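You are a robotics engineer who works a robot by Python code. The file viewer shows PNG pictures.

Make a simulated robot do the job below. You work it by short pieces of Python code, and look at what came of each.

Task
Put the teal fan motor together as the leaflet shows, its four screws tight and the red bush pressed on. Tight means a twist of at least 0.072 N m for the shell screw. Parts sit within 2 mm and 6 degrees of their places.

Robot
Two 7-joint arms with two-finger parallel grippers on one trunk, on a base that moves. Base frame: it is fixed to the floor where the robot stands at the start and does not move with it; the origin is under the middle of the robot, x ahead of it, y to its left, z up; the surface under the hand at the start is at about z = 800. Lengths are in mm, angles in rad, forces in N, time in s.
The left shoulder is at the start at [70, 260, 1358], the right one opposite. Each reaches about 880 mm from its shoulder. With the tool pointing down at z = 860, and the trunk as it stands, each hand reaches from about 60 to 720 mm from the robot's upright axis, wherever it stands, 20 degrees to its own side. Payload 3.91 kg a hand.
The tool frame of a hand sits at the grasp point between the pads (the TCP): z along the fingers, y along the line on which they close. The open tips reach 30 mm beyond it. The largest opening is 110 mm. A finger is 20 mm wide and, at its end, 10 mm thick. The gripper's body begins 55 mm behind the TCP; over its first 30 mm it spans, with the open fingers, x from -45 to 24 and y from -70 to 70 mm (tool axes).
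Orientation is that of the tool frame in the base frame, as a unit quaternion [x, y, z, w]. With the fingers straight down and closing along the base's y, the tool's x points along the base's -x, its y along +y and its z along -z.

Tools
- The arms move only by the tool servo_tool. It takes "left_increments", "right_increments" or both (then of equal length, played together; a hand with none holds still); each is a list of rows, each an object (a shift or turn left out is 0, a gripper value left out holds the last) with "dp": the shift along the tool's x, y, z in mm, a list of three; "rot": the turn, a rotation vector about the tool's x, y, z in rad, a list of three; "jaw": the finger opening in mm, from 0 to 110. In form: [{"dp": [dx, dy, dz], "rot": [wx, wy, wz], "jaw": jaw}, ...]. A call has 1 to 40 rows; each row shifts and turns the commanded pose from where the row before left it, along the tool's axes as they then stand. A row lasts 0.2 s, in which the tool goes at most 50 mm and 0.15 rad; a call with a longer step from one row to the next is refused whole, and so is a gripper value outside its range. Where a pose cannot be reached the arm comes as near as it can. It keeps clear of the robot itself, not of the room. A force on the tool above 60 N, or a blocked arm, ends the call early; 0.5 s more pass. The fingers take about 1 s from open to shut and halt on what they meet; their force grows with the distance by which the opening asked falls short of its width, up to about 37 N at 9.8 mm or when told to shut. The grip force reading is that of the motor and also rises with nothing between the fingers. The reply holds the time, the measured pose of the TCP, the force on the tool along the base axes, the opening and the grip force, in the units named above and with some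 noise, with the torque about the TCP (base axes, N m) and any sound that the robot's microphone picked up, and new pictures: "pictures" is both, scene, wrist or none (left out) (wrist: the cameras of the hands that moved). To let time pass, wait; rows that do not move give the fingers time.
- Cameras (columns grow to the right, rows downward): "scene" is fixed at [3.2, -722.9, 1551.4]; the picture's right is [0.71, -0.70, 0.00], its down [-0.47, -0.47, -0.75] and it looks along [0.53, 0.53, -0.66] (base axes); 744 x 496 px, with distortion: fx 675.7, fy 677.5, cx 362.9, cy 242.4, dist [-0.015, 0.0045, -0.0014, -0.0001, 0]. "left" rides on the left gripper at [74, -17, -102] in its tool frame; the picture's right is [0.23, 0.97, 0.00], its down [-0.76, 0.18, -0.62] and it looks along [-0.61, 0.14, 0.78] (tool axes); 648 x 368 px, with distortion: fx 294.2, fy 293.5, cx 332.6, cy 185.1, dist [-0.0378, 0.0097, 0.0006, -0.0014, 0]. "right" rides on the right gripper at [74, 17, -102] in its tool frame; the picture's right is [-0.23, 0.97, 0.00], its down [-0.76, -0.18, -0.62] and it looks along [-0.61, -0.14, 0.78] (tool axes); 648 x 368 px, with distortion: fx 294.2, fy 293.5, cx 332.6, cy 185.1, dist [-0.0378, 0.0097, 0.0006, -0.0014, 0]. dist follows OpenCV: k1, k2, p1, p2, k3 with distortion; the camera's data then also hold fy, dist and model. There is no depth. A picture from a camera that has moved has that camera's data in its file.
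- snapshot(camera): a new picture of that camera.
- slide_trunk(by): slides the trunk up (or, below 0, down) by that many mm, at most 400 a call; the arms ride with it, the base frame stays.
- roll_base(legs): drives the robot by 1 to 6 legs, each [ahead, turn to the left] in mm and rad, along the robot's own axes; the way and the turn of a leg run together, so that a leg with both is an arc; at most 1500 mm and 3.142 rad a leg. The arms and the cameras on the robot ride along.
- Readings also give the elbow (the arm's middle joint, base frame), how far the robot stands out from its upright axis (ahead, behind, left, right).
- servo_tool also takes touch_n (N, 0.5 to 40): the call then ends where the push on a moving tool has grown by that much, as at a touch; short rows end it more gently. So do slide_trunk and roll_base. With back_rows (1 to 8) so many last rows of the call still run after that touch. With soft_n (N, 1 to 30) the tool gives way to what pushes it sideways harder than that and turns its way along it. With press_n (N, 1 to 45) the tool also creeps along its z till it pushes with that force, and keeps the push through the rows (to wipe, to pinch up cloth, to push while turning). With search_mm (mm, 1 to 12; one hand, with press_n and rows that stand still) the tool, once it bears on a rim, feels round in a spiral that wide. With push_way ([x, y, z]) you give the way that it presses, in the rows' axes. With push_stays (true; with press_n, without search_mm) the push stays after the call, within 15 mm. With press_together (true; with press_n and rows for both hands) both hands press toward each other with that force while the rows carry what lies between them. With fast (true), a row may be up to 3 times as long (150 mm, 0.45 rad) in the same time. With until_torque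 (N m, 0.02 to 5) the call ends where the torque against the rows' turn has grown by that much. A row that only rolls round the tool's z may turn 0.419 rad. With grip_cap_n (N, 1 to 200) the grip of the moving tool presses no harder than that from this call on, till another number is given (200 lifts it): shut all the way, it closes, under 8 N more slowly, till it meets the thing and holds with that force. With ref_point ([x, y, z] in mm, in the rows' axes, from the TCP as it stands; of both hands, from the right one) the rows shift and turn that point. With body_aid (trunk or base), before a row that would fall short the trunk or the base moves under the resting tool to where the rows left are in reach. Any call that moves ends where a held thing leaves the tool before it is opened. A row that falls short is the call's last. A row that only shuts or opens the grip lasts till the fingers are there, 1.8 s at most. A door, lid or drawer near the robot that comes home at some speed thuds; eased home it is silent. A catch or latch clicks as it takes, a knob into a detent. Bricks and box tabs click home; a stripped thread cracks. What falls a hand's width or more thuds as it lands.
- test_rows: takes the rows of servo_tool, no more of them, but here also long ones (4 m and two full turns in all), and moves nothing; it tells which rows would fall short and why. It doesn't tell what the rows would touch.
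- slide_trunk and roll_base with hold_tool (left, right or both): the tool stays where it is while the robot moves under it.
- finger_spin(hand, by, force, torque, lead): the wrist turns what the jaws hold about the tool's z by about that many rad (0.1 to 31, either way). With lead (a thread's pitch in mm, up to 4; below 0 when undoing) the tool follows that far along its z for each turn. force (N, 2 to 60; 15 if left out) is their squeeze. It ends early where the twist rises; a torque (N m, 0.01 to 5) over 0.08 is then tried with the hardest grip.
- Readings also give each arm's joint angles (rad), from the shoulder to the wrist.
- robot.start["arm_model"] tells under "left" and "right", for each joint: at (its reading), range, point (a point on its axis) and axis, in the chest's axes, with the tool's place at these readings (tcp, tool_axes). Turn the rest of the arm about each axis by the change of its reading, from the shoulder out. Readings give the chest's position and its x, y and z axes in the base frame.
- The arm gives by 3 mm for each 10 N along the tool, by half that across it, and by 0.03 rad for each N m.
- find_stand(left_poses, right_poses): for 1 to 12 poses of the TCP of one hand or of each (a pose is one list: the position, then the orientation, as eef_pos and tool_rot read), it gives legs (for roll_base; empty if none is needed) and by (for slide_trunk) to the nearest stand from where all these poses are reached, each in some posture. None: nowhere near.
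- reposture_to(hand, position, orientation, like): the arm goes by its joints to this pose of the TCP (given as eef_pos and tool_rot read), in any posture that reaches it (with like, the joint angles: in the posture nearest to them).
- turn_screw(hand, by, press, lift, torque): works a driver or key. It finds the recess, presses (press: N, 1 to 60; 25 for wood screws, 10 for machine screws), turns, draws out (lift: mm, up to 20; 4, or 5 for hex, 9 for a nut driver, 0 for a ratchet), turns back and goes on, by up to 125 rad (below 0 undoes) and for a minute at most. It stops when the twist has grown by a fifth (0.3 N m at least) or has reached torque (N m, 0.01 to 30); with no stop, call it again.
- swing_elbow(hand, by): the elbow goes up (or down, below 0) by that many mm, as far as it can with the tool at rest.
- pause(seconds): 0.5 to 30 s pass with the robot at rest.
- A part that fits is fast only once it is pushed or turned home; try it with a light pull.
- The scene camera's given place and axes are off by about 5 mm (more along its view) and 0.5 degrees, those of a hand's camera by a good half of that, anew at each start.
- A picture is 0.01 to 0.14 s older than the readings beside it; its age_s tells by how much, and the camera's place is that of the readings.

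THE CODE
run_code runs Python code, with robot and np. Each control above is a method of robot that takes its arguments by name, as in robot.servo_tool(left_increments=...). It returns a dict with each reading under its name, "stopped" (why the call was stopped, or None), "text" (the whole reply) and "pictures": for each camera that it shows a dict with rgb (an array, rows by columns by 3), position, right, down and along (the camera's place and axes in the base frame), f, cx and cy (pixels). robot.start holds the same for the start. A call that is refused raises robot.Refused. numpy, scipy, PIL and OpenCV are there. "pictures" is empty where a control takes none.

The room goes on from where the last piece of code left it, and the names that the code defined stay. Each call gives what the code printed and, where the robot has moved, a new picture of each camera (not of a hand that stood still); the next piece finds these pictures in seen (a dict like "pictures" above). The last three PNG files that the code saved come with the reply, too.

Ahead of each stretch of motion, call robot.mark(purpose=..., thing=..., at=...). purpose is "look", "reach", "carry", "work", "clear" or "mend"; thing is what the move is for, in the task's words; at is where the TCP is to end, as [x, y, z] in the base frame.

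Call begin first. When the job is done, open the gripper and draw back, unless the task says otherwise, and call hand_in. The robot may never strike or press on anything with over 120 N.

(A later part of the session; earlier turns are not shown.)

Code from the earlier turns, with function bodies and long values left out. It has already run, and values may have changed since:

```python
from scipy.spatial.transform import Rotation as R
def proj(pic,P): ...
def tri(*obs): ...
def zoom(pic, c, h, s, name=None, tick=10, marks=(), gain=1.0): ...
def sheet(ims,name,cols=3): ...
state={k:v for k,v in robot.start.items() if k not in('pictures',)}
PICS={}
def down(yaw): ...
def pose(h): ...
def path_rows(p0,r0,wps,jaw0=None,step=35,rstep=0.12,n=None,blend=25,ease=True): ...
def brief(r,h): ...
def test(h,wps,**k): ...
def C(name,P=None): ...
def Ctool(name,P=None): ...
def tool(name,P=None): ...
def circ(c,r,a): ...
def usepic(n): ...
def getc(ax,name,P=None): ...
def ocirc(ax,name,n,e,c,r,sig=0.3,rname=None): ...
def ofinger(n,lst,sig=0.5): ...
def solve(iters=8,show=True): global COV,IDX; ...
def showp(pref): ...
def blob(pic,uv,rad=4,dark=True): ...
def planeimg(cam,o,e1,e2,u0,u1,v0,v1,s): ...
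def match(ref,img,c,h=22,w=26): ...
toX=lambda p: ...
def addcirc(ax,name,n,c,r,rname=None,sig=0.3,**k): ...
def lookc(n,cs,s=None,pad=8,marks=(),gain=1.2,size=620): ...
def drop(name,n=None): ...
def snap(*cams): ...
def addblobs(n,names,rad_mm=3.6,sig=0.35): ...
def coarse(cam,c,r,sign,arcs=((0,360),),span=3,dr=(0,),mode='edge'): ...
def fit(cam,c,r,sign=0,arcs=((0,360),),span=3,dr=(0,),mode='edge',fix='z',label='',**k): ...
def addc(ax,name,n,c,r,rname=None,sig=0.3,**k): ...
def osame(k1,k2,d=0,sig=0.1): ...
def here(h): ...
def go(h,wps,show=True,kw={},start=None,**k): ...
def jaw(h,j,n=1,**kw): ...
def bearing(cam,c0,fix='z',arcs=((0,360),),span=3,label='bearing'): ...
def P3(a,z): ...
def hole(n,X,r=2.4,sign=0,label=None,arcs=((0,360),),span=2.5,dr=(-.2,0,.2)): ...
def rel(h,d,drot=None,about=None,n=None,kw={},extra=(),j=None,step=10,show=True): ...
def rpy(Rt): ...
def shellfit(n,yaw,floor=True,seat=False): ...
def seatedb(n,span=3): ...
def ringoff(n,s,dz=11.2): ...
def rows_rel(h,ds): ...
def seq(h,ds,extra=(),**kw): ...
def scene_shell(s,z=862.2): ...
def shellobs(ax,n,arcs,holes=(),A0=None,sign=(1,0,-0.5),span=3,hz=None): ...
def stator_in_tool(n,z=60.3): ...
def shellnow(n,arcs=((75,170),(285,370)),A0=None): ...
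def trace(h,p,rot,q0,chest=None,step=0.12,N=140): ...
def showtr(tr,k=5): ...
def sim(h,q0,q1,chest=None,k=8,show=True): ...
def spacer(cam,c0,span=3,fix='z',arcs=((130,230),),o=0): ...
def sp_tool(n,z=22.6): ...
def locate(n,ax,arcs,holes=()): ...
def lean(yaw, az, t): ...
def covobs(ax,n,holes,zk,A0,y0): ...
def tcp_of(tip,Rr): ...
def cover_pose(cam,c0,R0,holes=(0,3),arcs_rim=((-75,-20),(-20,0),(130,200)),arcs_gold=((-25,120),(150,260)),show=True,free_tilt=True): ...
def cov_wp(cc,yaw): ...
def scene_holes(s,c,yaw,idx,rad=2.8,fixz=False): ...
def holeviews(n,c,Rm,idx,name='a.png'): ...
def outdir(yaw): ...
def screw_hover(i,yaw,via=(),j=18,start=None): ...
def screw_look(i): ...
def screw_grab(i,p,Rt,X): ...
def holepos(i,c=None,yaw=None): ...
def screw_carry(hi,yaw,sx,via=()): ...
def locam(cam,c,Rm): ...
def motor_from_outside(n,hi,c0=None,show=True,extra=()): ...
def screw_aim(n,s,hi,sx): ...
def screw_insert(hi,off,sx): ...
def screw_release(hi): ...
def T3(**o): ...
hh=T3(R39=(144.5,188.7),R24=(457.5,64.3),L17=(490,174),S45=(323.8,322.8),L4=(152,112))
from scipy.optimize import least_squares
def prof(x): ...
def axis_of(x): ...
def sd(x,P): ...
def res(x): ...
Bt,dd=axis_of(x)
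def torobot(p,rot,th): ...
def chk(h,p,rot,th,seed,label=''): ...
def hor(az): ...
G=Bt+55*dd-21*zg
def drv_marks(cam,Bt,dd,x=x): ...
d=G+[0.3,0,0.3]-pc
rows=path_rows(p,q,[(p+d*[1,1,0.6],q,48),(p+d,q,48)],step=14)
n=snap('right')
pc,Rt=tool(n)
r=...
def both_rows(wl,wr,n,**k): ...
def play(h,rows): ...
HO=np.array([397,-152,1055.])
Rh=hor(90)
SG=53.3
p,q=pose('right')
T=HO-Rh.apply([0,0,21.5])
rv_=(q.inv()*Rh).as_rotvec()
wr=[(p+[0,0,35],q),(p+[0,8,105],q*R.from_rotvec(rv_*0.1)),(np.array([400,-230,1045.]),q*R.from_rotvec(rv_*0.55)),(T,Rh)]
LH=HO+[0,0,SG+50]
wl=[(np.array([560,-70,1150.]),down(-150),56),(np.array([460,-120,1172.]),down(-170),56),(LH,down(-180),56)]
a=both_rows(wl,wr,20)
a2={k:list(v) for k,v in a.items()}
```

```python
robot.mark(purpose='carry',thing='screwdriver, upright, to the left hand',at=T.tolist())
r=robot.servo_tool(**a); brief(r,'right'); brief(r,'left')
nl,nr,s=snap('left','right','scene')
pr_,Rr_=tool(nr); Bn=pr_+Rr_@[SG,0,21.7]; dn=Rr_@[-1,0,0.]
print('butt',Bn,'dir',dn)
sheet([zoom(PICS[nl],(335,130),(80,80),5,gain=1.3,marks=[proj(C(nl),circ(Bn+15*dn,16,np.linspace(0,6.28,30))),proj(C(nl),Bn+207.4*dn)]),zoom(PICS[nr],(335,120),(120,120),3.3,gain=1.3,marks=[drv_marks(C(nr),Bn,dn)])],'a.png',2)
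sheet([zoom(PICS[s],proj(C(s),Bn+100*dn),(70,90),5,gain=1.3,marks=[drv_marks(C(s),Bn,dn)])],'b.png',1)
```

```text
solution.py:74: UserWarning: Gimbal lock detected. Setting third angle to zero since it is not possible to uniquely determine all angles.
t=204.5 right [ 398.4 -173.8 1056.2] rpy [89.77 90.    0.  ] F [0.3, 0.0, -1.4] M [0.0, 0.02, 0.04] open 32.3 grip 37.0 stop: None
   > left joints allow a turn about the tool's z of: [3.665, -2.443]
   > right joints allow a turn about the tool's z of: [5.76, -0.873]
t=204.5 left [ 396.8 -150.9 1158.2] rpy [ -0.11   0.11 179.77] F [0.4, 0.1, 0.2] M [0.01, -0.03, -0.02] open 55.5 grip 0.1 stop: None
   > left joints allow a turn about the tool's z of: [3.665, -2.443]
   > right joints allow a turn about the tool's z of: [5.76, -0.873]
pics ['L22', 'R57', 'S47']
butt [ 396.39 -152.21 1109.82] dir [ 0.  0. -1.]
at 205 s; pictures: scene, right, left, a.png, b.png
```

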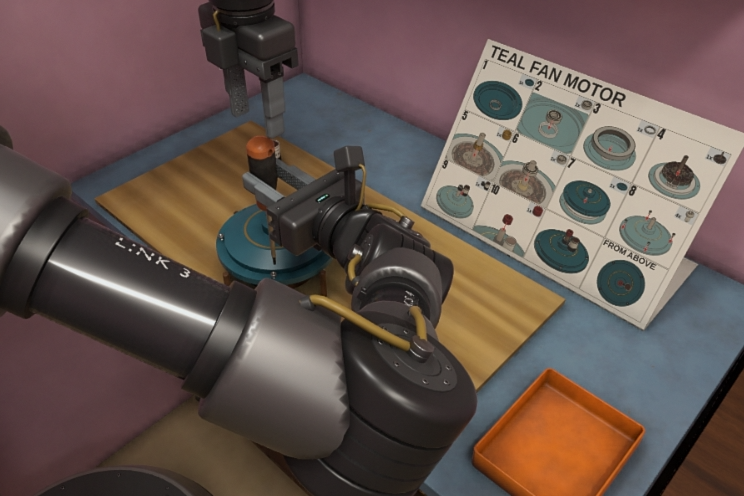

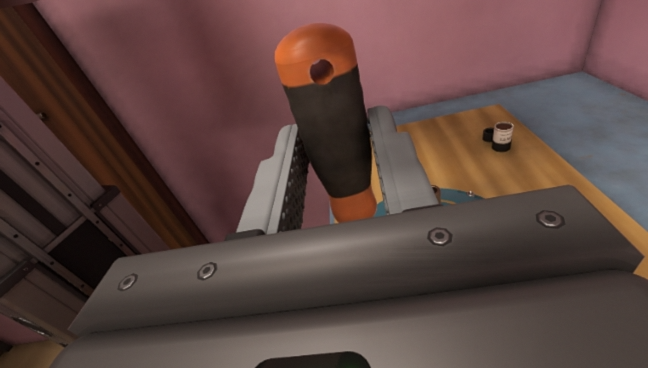

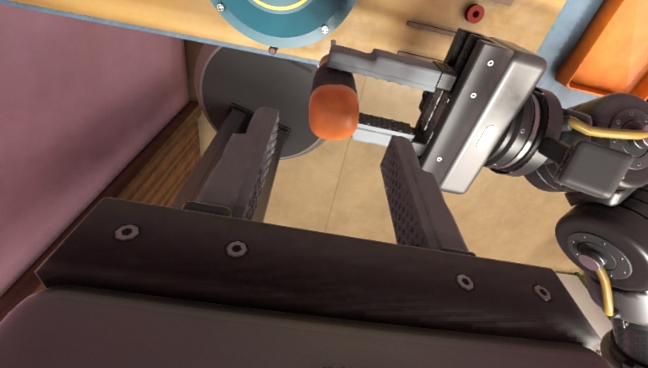

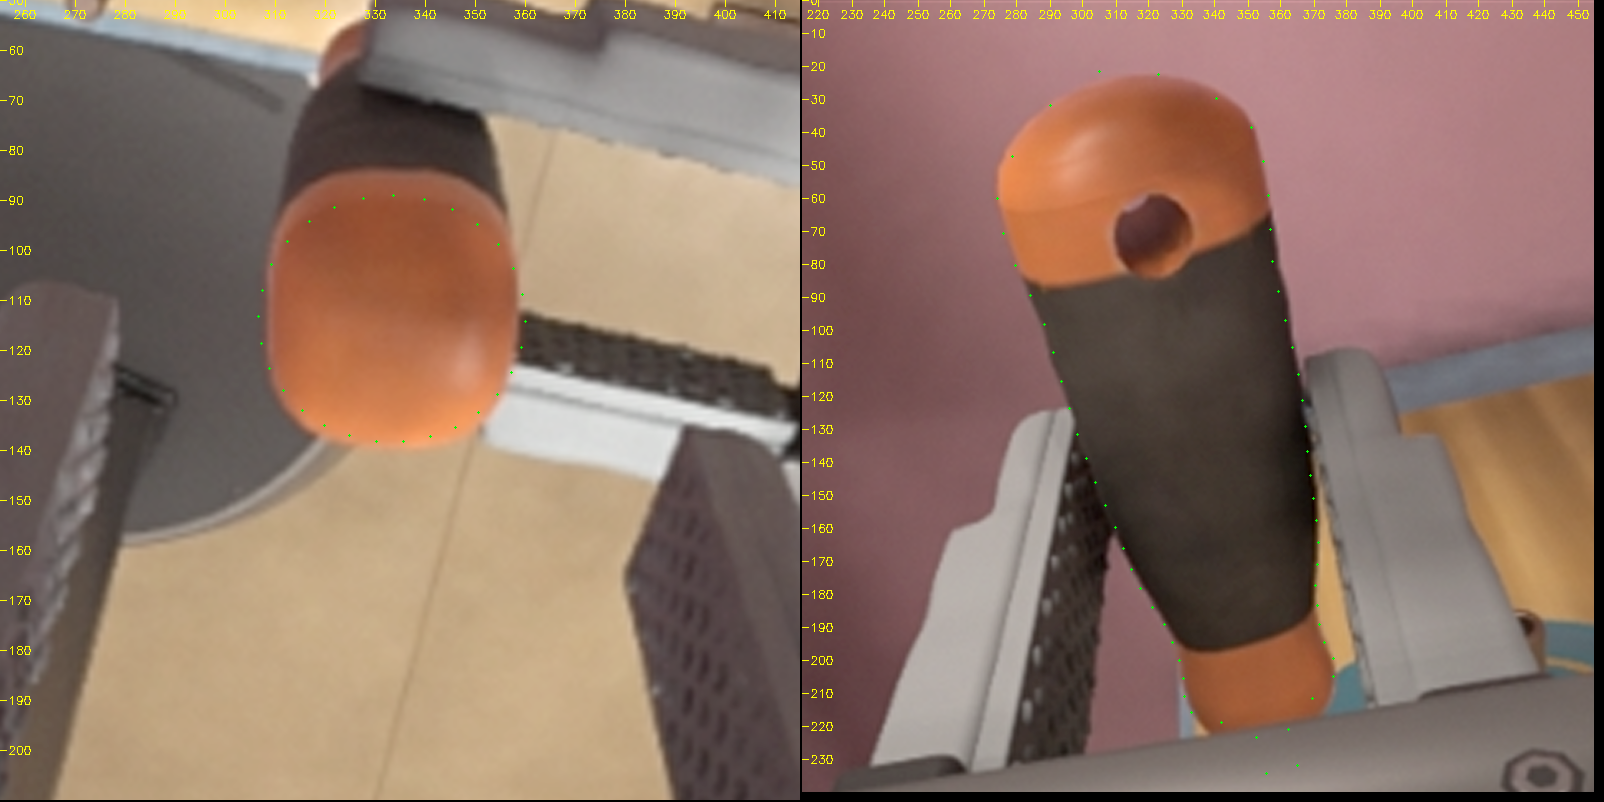

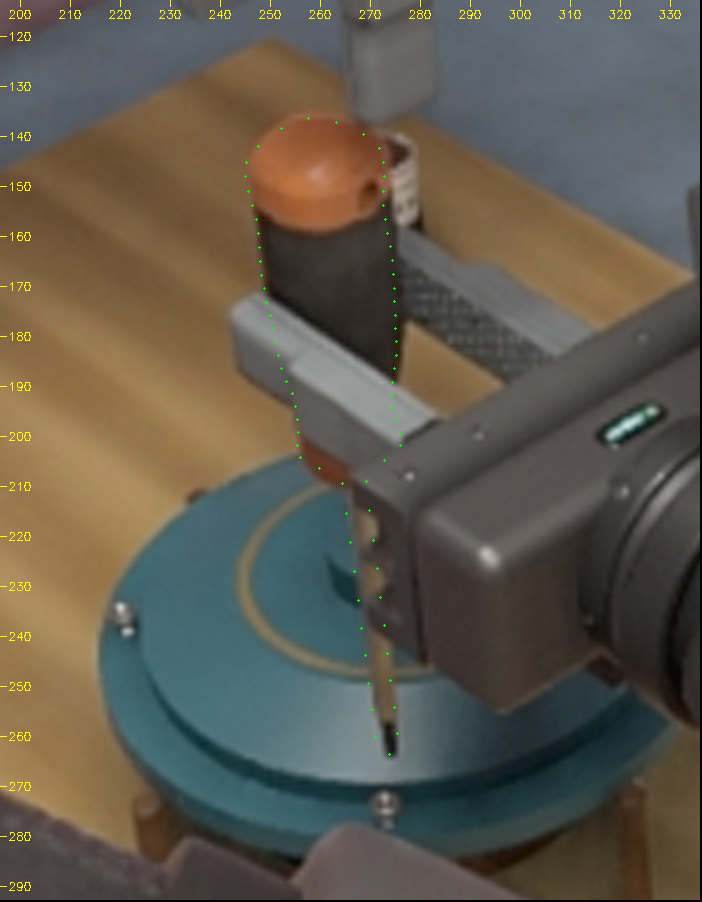

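```python
import warnings; warnings.filterwarnings('ignore')
pl_,Rl_=tool(nl); bl=Rl_.T@(Bn-pl_); dl=Rl_.T@dn; print('butt in left tool',bl,'dir',dl)
SL=27
g=bl+SL*dl; rot=np.cross([0,0,1.],dl)
p,q=pose('left')
wps=[(p+q.apply([g[0],g[1],g[2]*0.3]),q*R.from_rotvec(rot),48),(p+q.apply(g),q*R.from_rotvec(rot),46)]
r=test('left',wps,step=20); assert 'fall short' not in r['text']
robot.mark(purpose='reach',thing='screwdriver handle, from behind',at=wps[-1][0].tolist())
r=robot.servo_tool(left_increments=path_rows(p,q,wps,step=20)); brief(r,'left'); brief(r,'right')
nl,nr,s=snap('left','right','scene')
pr_,Rr_=tool(nr); Bn=pr_+Rr_@[SG,0,21.7]; dn=Rr_@[-1,0,0.]
pl_,Rl_=tool(nl); print('butt in left tool',Rl_.T@(Bn-pl_),'dir',Rl_.T@dn)
tl=Ctool(nl)
sheet([zoom(PICS[nl],(335,150),(110,110),3.6,gain=1.3,marks=[proj(tl,circ(np.array([0,0,-SL+15.]),16,np.linspace(0,6.28,30))),proj(tl,[0,0,207.4-SL]),drv_marks(tl,np.array([0,0,-SL*1.]),np.array([0,0,1.]))]),zoom(PICS[nr],(335,120),(120,120),3.3,gain=1.3,marks=[drv_marks(C(nr),Bn,dn)])],'a.png',2)
```

```text
butt in left tool [-2.22  0.99 48.22] dir [0. 0. 1.]
6 every row is in reach
t=206.4 left [ 394.5 -153.6 1082.7] rpy [ -0.     0.23 179.77] F [-0.2, 0.0, -0.6] M [0.0, 0.01, -0.01] open 45.6 grip 0.2 stop: None
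   > left joints allow a turn about the tool's z of: [3.491, -2.443]
t=206.4 right [ 398.4 -174.  1056.2] rpy [ 63.26  89.74 -26.39] F [-0.7, 0.4, -0.3] M [-0.01, -0.02, 0.02] open 32.3 grip 37.0 stop: None
   > left joints allow a turn about the tool's z of: [3.491, -2.443]
pics ['L23', 'R58', 'S48']
butt in left tool [  1.49  -1.61 -26.9 ] dir [0. 0. 1.]
at 206 s; pictures: scene, right, left, a.png
```

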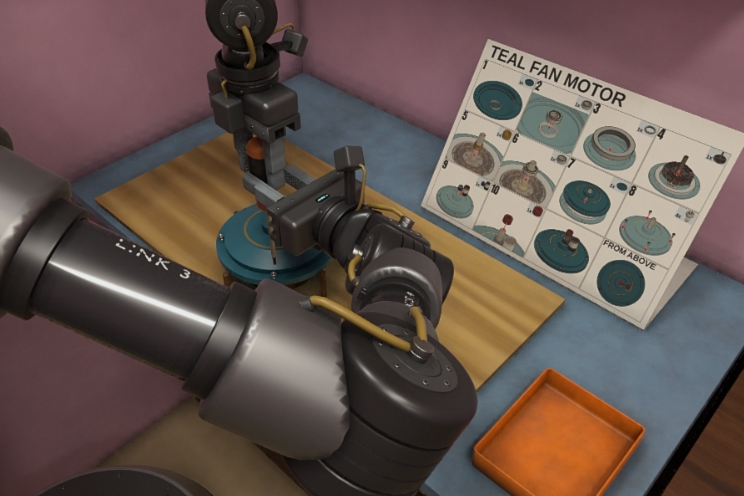

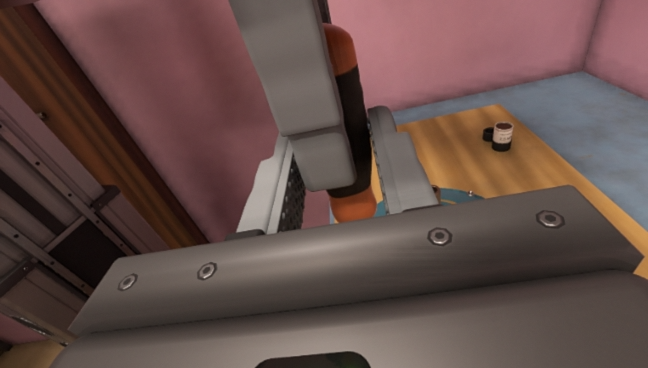

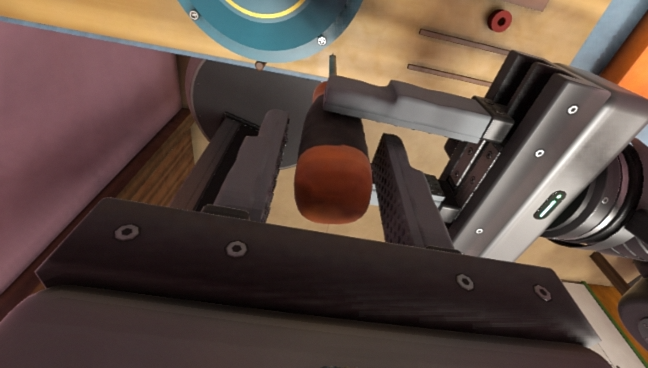

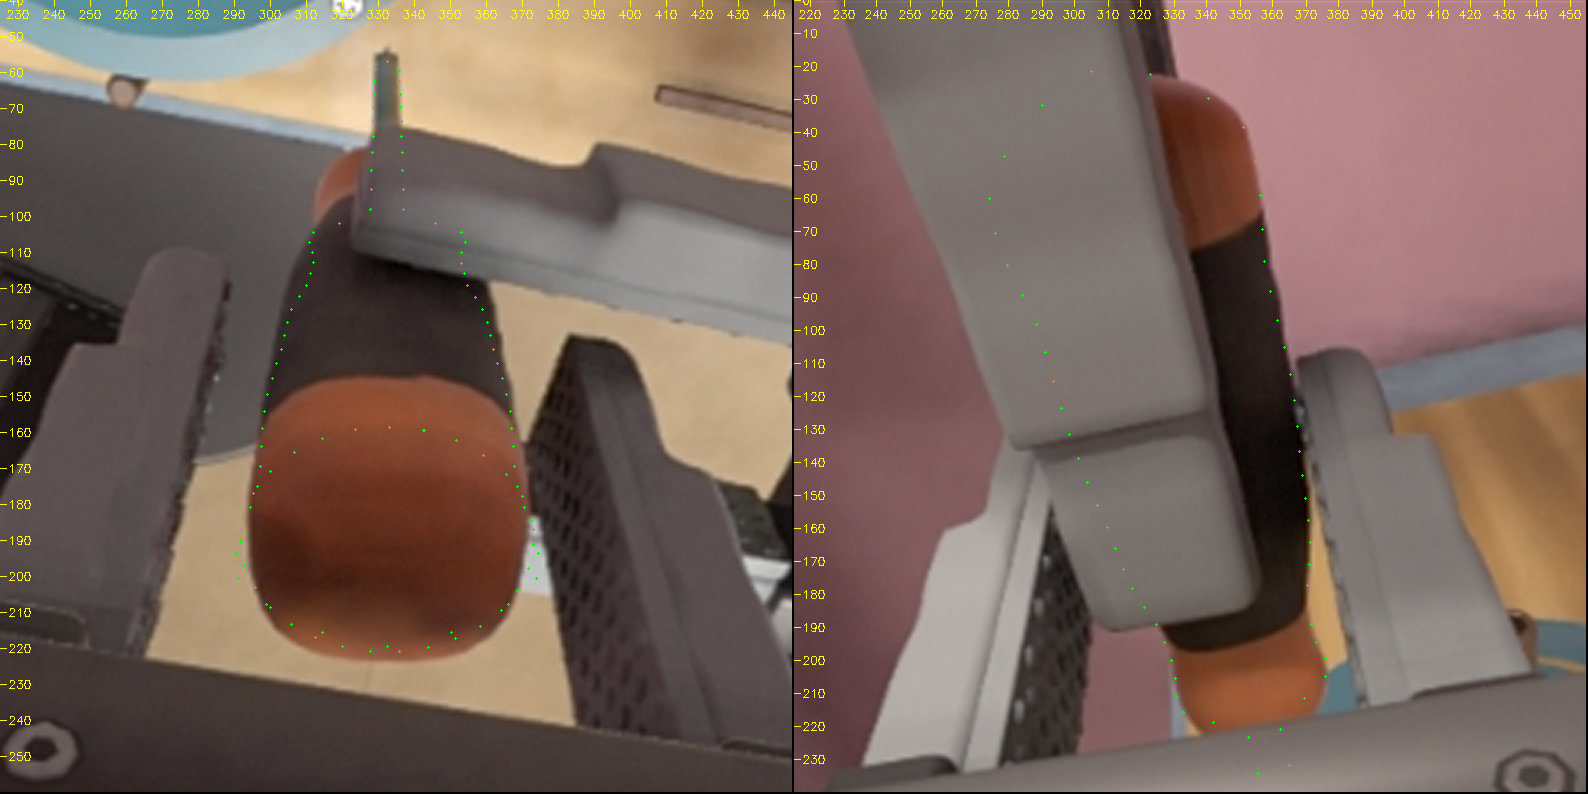

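```python
r=jaw('left',0,grip_cap_n=200); brief(r,'right')
nl,nr=snap('left','right')
tl=Ctool(nl)
sheet([zoom(PICS[nl],(335,140),(100,100),4,gain=1.3,marks=[proj(tl,circ(np.array([0,0,-SL+15.]),16,np.linspace(0,6.28,30))),drv_marks(tl,np.array([0,0,-SL*1.]),np.array([0,0,1.]))]),zoom(PICS[nl],(333,62),(20,20),20,gain=1.3,marks=[proj(tl,circ(np.array([0,0,203.-SL]),3,np.linspace(0,6.28,16))),proj(tl,[0,0,207.4-SL])])],'a.png',2)
HOV=dict(L=pose('left'),R=pose('right'),Lc=tool(nl),Rc=tool(nr),nl=nl,nr=nr)
```

```text
t=207.4 left [ 394.7 -153.1 1082.5] rpy [ -0.12   0.23 179.77] F [1.7, 1.3, -0.9] M [0.02, -0.04, 0.04] open 29.0 grip 36.7 stop: None
   > left joints allow a turn about the tool's z of: [3.491, -2.443]
t=207.4 right [ 398.3 -174.1 1056.1] rpy [ 44.89  89.84 -44.89] F [-1.1, -1.1, -0.5] M [-0.06, -0.03, -0.01] open 32.3 grip 37.3 stop: None
   > left joints allow a turn about the tool's z of: [3.491, -2.443]
pics ['L24', 'R59']
at 207 s; pictures: scene, right, left, a.png
```

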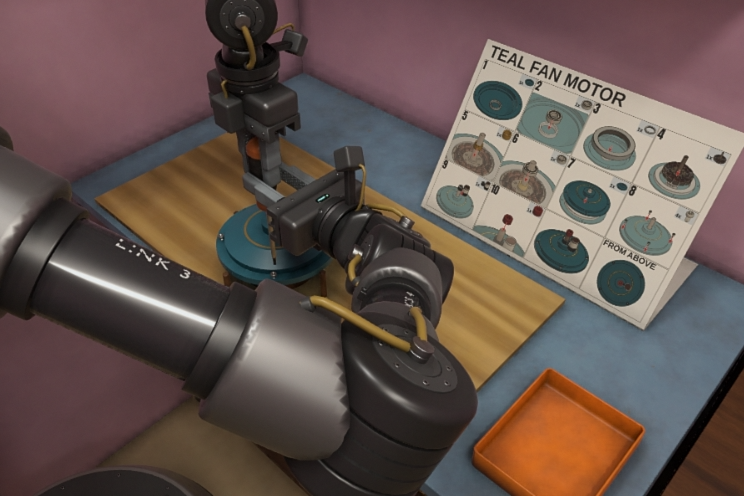

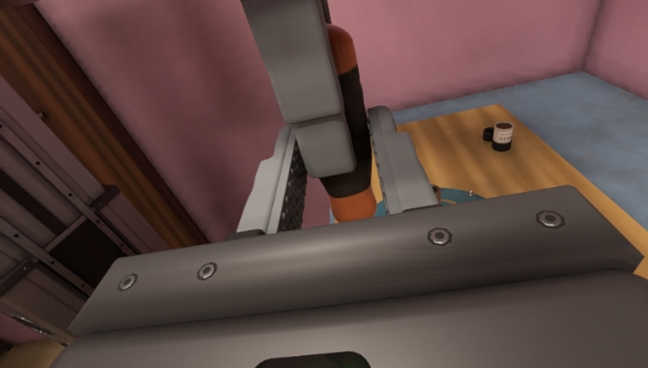

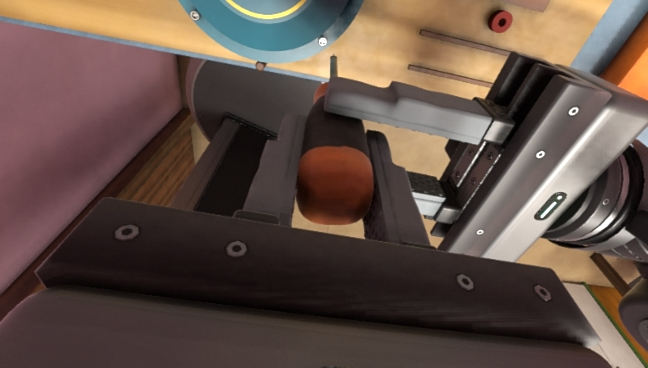

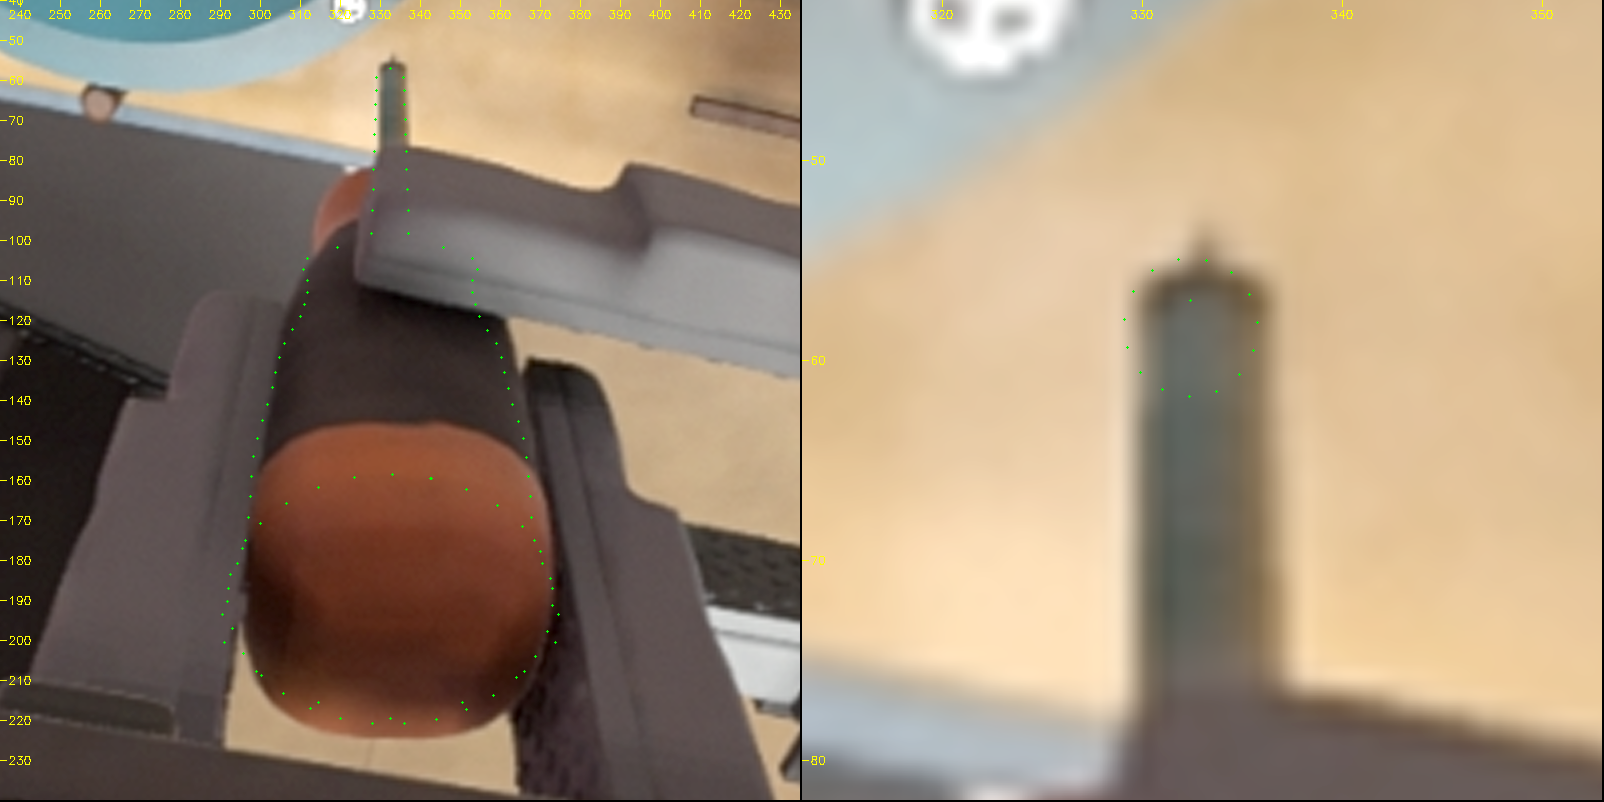

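```python
p,q=pose('right')
RPARK=np.array([398,-300,1010.])
wps=[(p+[0,-45,0],q,56),(RPARK,q,56)]
rows=[{'jaw':56}]+path_rows(p,q,wps,step=30)
print(robot.test_rows(right_increments=rows)['text'])
robot.mark(purpose='clear',thing='screwdriver, now in the left hand',at=RPARK.tolist())
r=robot.servo_tool(right_increments=rows); brief(r,'right'); brief(r,'left'); print(state['right_elbow'],state['left_elbow'])
nl,nr,s=snap('left','right','scene')
pl_,Rl_=tool(nl); tp=pl_+Rl_@[0,0,207.4-SL]; hd=np.array([holepos(i)+[0,0,6.5] for i in range(4)])
sheet([zoom(PICS[nl],(330,50),(24,24),12,gain=1.0,marks=[proj(C(nl),circ(tp+[0,0,4.4],3,np.linspace(0,6.28,16))),proj(C(nl),tp),proj(C(nl),circ(hd[2],4.1,np.linspace(0,6.28,16)))]),
 zoom(PICS[nr],proj(C(nr),(tp+hd[2])/2),(24,24),12,gain=1.3,marks=[proj(C(nr),tp),proj(C(nr),hd)]),
 zoom(PICS[s],proj(C(s),(tp+hd[2])/2),(16,16),18,gain=1.3,marks=[proj(C(s),tp),proj(C(s),hd)])],'a.png',3)
```

```text
every row is in reach
t=210.0 right [ 395.9 -300.8 1009.5] rpy [ 63.38  89.74 -26.51] F [-0.4, 1.0, 0.3] M [-0.03, 0.01, 0.0] open 55.7 grip 0.2 stop: None
   > right joints allow a turn about the tool's z of: [6.109, -1.571]
t=210.0 left [ 394.5 -153.3 1082.2] rpy [ -0.     0.11 179.77] F [0.7, -0.1, 0.9] M [0.02, 0.02, -0.01] open 29.0 grip 37.0 stop: None
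   > right joints allow a turn about the tool's z of: [6.109, -1.571]
[167.0, -571.9, 1196.4] [455.4, 55.7, 1450.1]
pics ['L25', 'R60', 'S49']
at 210 s; pictures: scene, right, a.png
```

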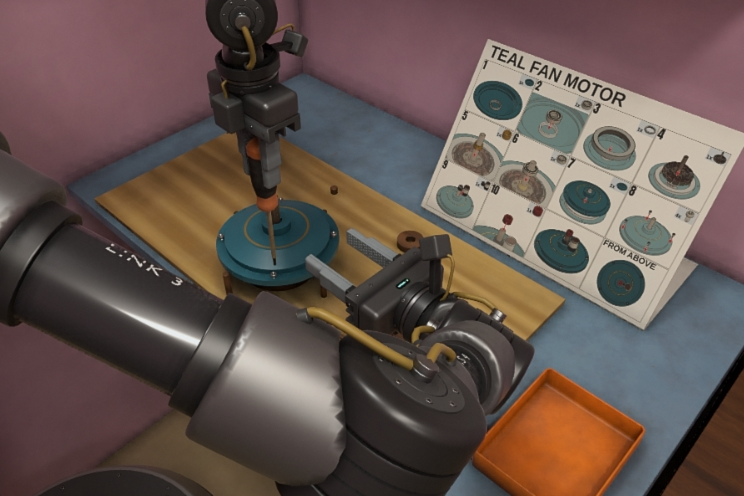

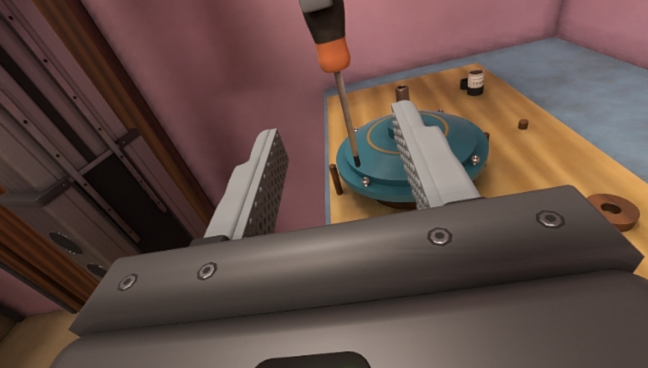

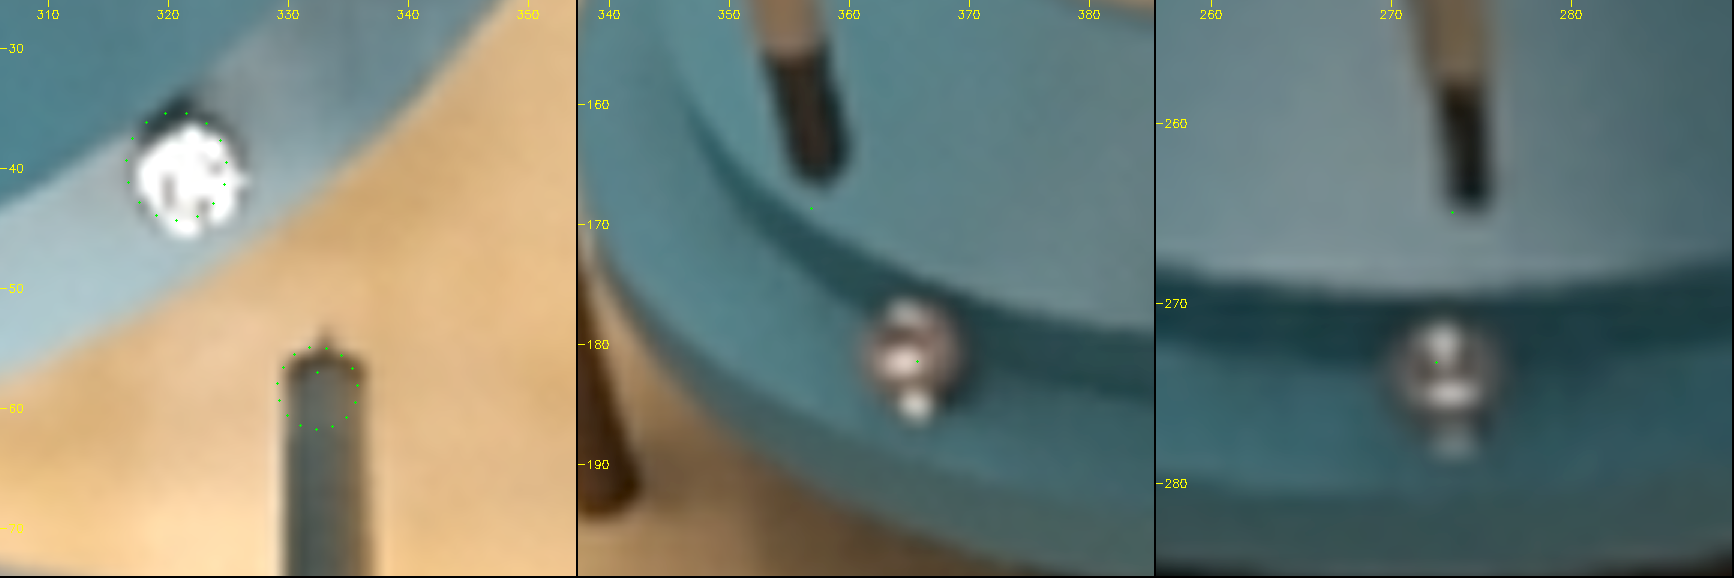

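```python
def reltri(obs,X0):
    # obs: {pic:(uv_tip,uv_head)} -> head - tip, camera offsets cancel
    def f(d):
        out=[]
        for n,(a,b) in obs.items():
            cam=C(n); w=2.0 if n[0]=='L' else 1.0
            out+=list(w*((proj(cam,X0)-proj(cam,X0-d))-(np.array(b)-np.array(a))))
        return np.array(out)
    so=least_squares(f,np.zeros(3)); print('head - tip',so.x,'res',so.fun.round(2)); return so.x
d=reltri({nl:((333.2,56.8),(321.7,41.0)),nr:((357.9,166.8),(364.7,179.0)),s:((274.5,265),(272.8,272.8))},hd[2])
print('expected',hd[2]-tp)
print(tri((C(nl),np.array((333.2,56.8))),(C(nr),np.array((357.9,166.8))),(C(s),np.array((274.5,265)))),pl_)
print(tri((C(nl),np.array((321.7,41.0))),(C(nr),np.array((364.7,179.0))),(C(s),np.array((272.8,272.8)))),hd[2])
```

```text
head - tip [  4.69  12.71 -27.65] res [-0.22  0.4   0.91 -0.12  0.37  0.29]
expected [  5.63  13.06 -29.01]
(array([ 396.35, -154.32,  903.35]), [array([ 0.28, -0.28]), array([-0.35,  1.1 ]), array([-0.28, -0.86])]) [ 394.92 -153.78 1082.41]
(array([ 400.62, -141.66,  876.32]), [array([-0.04,  0.36]), array([0.19, 0.85]), array([-0.18, -0.67])]) [ 400.99 -140.49  873.  ]
at 210 s; pictures: none, as the robot has not moved
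```

```python
TIPL=np.array([0.3,0.6,180.])
p,q=pose('left'); dv=np.array([4.8,12.8,-22.0])
robot.mark(purpose='carry',thing='screwdriver tip over shell screw',at=(p+dv).tolist())
rel('left',dv,n=4)
def drv_look(hi,cams=('left','right','scene')):
    ns=snap(*cams); nl=ns[0]; pl_,Rl_=tool(nl); tp=pl_+Rl_@TIPL; H=holepos(hi)+[0,0,7]; a=np.linspace(0,6.28,16)
    print('model head - tip',H-tp,'tilt',rpy(Rl_))
    ims=[zoom(PICS[nl],(333,56),(16,16),18,gain=0.9,marks=[proj(C(nl),tp),proj(C(nl),circ(P3(tp,tp[2]-6),4.1,a))],tick=5)]
    for n in ns[1:]: ims.append(zoom(PICS[n],np.round(proj(C(n),(tp+H)/2)),(16,16),18,gain=1.3,marks=[proj(C(n),tp),proj(C(n),H)],tick=5))
    sheet(ims,'a.png',3); return ns
nl,nr,s=drv_look(2)
```

```text
t=211.1 left [ 397.4 -140.2 1059.2] rpy [ -0.     0.11 179.77] F [-0.2, -0.4, 0.0] M [0.0, -0.01, 0.01] open 29.0 grip 36.7 stop: None
   > left joints allow a turn about the tool's z of: [3.665, -2.443]
   moved [  2.9  13.1 -23. ]
pics ['L26', 'R61', 'S50']
model head - tip [ 0.52 -0.26 -6.56] tilt [ -0.05   0.1  179.72]
at 211 s; pictures: scene, right, left, a.png
```

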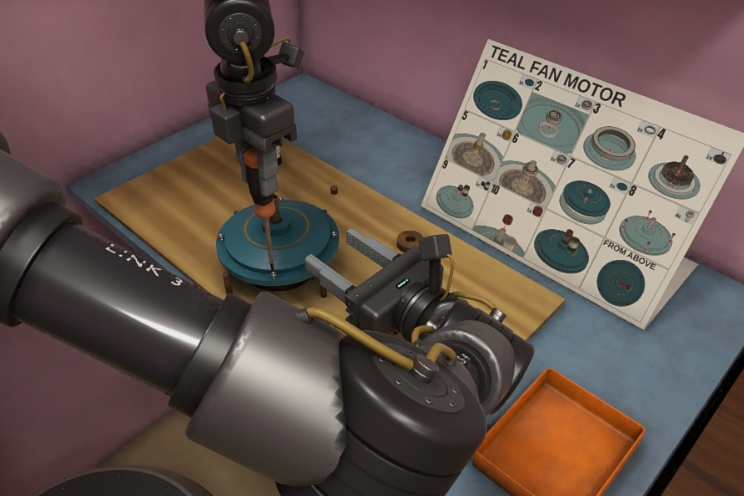

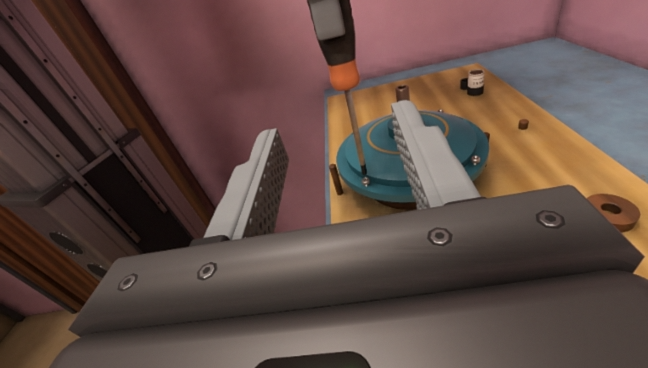

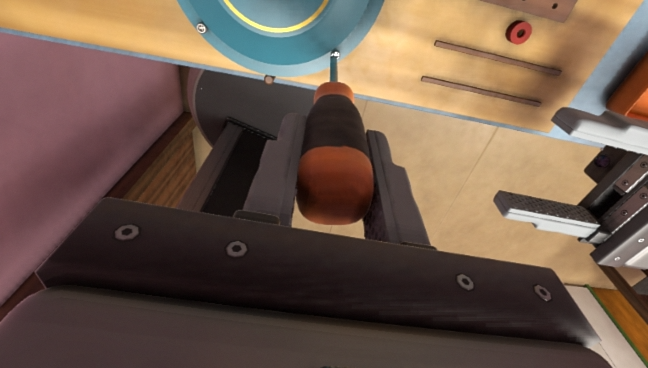

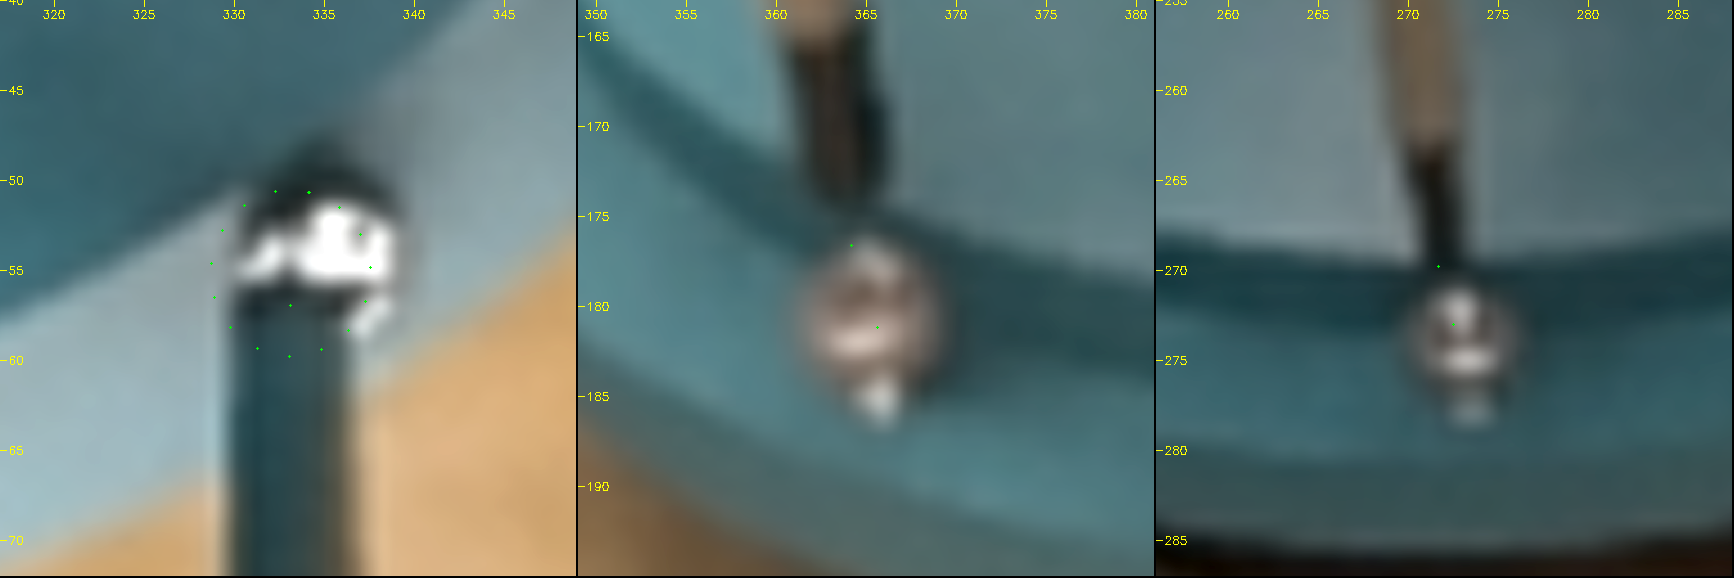

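```python
p0,q0=pose('left'); SCR={2:dict(p0=p0.copy())}
robot.mark(purpose='work',thing='tighten shell screw (near right)',at=(p0+[0,0,-10]).tolist())
r=robot.turn_screw(hand='left',by=45,press=10,lift=4,torque=0.12); brief(r,'left'); print(r['text'][-900:])
nl,nr,s=drv_look(2)
```

```text
t=268.7 left [ 399.6 -140.9 1056.1] rpy [-0.1  -0.91 12.29] F [0.0, 0.5, -0.7] M [-0.01, 0.0, 0.0] open 29.0 grip 37.2 stop: None
   > turned: 17.418
time_s: 268.7
left_eef_pos: [399.6, -140.9, 1056.1]
left_tool_rot: [-0.107, 0.994, 0.0, 0.008]
left_force: [0.0, 0.5, -0.7]
left_moment: [-0.01, 0.0, 0.0]
left_opening: 29.0
left_grasp_force: 37.2
left_joint angles: [2.061, -0.314, -2.342, 1.819, -0.597, 0.25, -2.173]
left_elbow: [409.3, 20.7, 1501.1]
right_eef_pos: [396.0, -300.5, 1009.8]
right_tool_rot: [0.499, 0.502, 0.499, -0.5]
right_force: [-0.2, 0.8, 0.4]
right_moment: [0.0, -0.01, 0.0]
right_opening: 55.7
right_grasp_force: 0.0
right_joint angles: [0.997, 0.812, -1.667, 1.391, -0.25, 1.19, -2.447]
right_elbow: [165.6, -572.5, 1196.5]
trunk travel left (down, up): [-866.0, 74.0]
robot x, y, heading: [0.3, 2.2, -0.254]
stands out: [570.0, 284.0, 332.0, 585.0]
chest position: [1.0, -0.6, 1353.2]
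chest axes: [[0.9677, -0.252, -0.0003], [0.252, 0.9677, 0.0], [0.0003, 0.0, 1.0]]
turned: 17.418
pics ['L27', 'R62', 'S51']
model head - tip [-0.49  0.76 -1.75] tilt [-0.24 -1.   12.3 ]
at 269 s; pictures: scene, left, a.png
```

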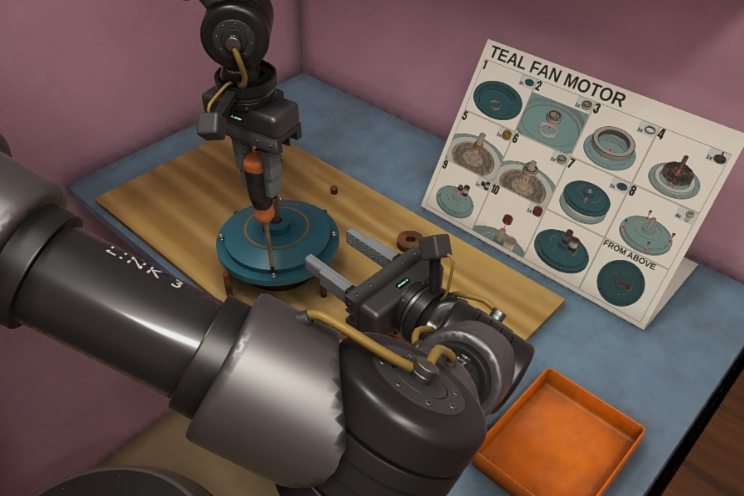

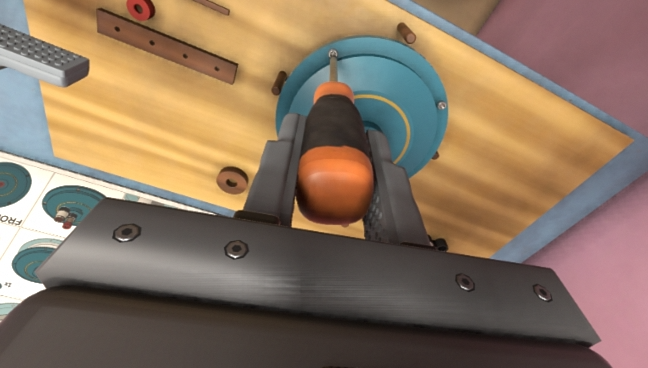

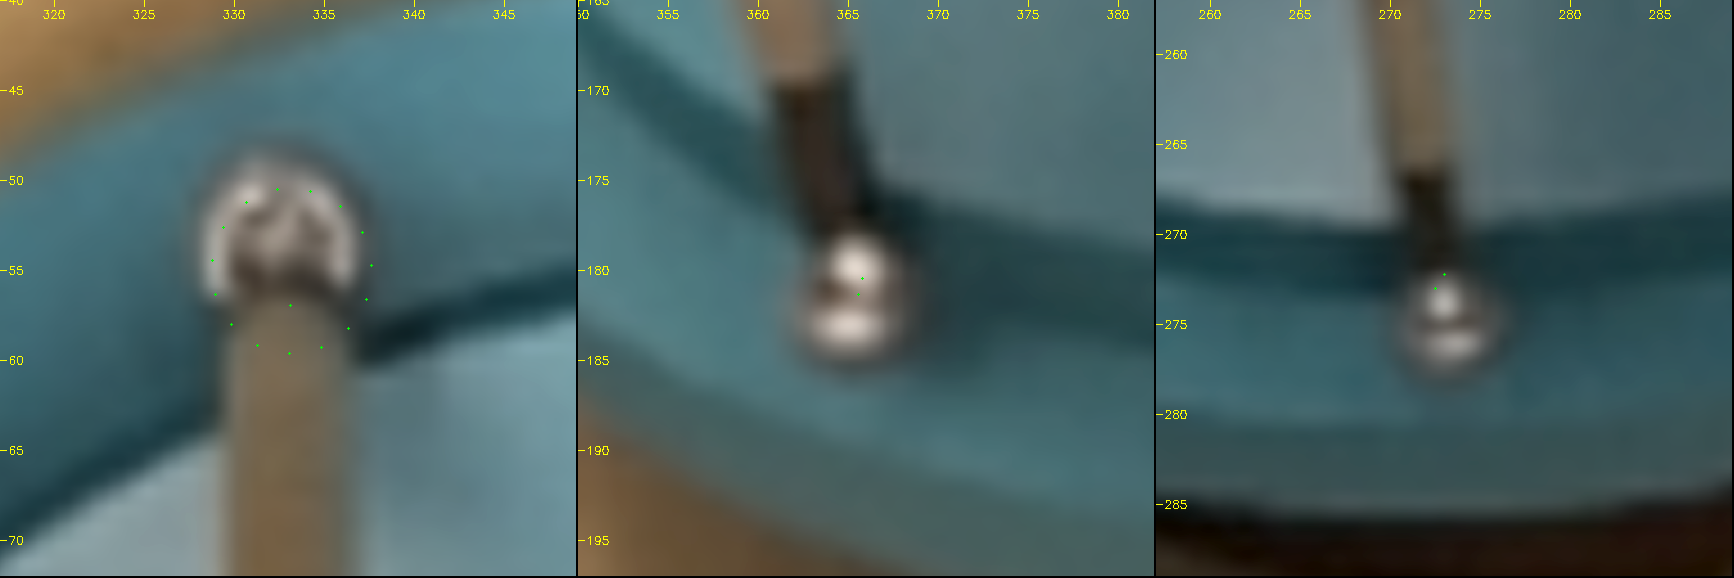

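```python
r=robot.turn_screw(hand='left',by=30,press=10,lift=4,torque=0.12); brief(r,'left'); print(state['left_joint angles'],state['left_elbow'])
nl,nr,s=drv_look(2)
```

```text
t=299.4 left [ 400.3 -142.8 1050.4] rpy [ -0.44  -0.96 147.96] F [-0.1, 0.3, -0.5] M [0.02, 0.02, 0.0] open 29.0 grip 37.0 stop: the twist has grown
   > turned: 8.831
   > stopped: the twist has grown
[1.778, -0.154, -1.976, 1.73, -1.117, 0.15, -0.003] [462.6, 58.0, 1416.2]
pics ['L28', 'R63', 'S52']
model head - tip [ 0.84 -0.7   3.33] tilt [ -0.53  -0.85 147.93]
at 299 s; pictures: scene, left, a.png
```

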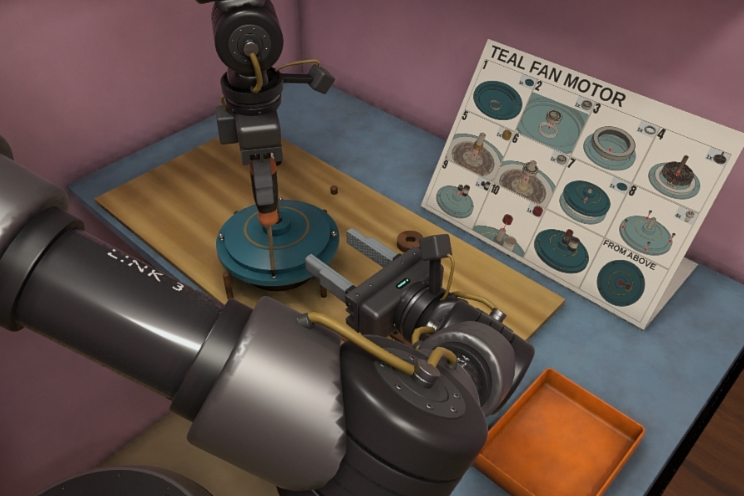

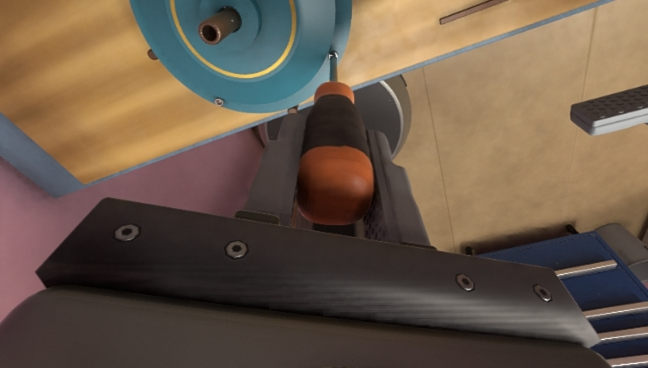

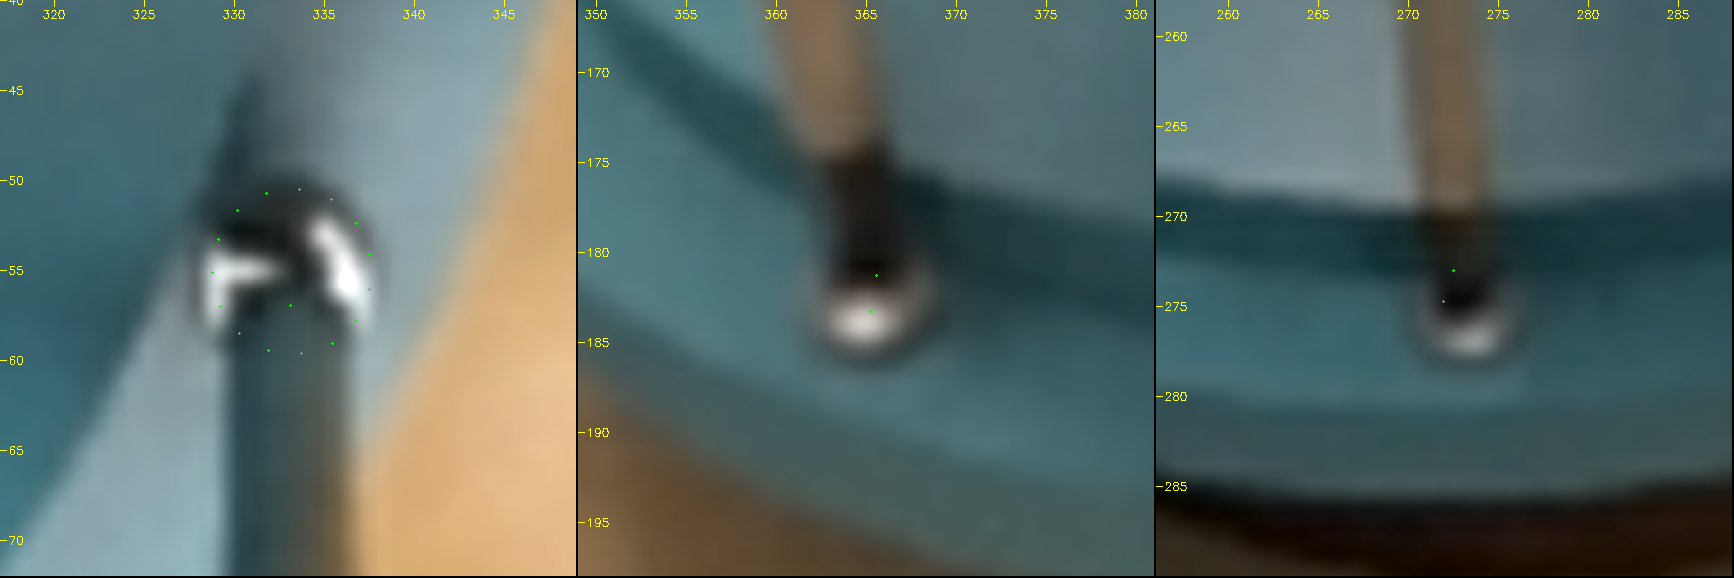

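```python
def meanM(h='left',k=10):
    M=[];F=[]
    for i in range(k):
        r=robot.test_rows(**{h+'_increments':[{}]}) if False else robot.snapshot(camera='scene')
        if h+'_moment' not in r: print('no readings in snapshot',list(r)); return None
        M.append(r[h+'_moment']); F.append(r[h+'_force'])
    M=np.array(M); q=pose(h)[1]; Mz=M@q.apply([0,0,1.]); print('t',r['time_s'],'twist about tool z %.3f +- %.3f'%(Mz.mean(),Mz.std()/np.sqrt(k)),'F',np.mean(F,0),Mz.round(2)); return Mz.mean()
m0=meanM()
```

```text
no readings in snapshot ['stopped', 'text', 'taken', 'pictures']
at 299 s; pictures: none, as the robot has not moved
```

```python
p0,q0=pose('left')
robot.mark(purpose='work',thing='check the twist of the shell screw',at=p0.tolist())
rows=[{}]*3+[{'rot':[0,0,0.01]}]*30
r=robot.servo_tool(left_increments=rows,press_n=10,until_torque=0.11,push_stays=True); brief(r,'left')
print('turned',(q0.inv()*pose('left')[1]).as_rotvec())
r=robot.pause(seconds=0.5); print([ (k,r[k]) for k in r if 'left' in k and ('mom' in k or 'force' in k or 'torq' in k)])
```

```text
t=304.7 left [ 400.2 -142.8 1050.4] rpy [ -0.59  -1.07 140.38] F [-0.9, -0.2, 0.5] M [0.08, 0.06, 0.02] open 29.0 grip 37.0 stop: stopped in row 19 (left hand): the torque grew by the amount asked; the commanded pose is now the measured one
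   > left joints allow a turn about the tool's z of: [2.967, -3.142]
   > stopped in row 19 (left hand): the torque grew by the amount asked; the commanded pose is now the measured one
turned [ 0.   -0.    0.13]
[('left_force', [-0.2, -0.6, 0.1]), ('left_mean force', [-0.05, 0.26, 0.33]), ('left_moment', [0.09, 0.01, 0.08]), ('left_grasp_force', 36.8)]
at 305 s; pictures: scene, right, left
```

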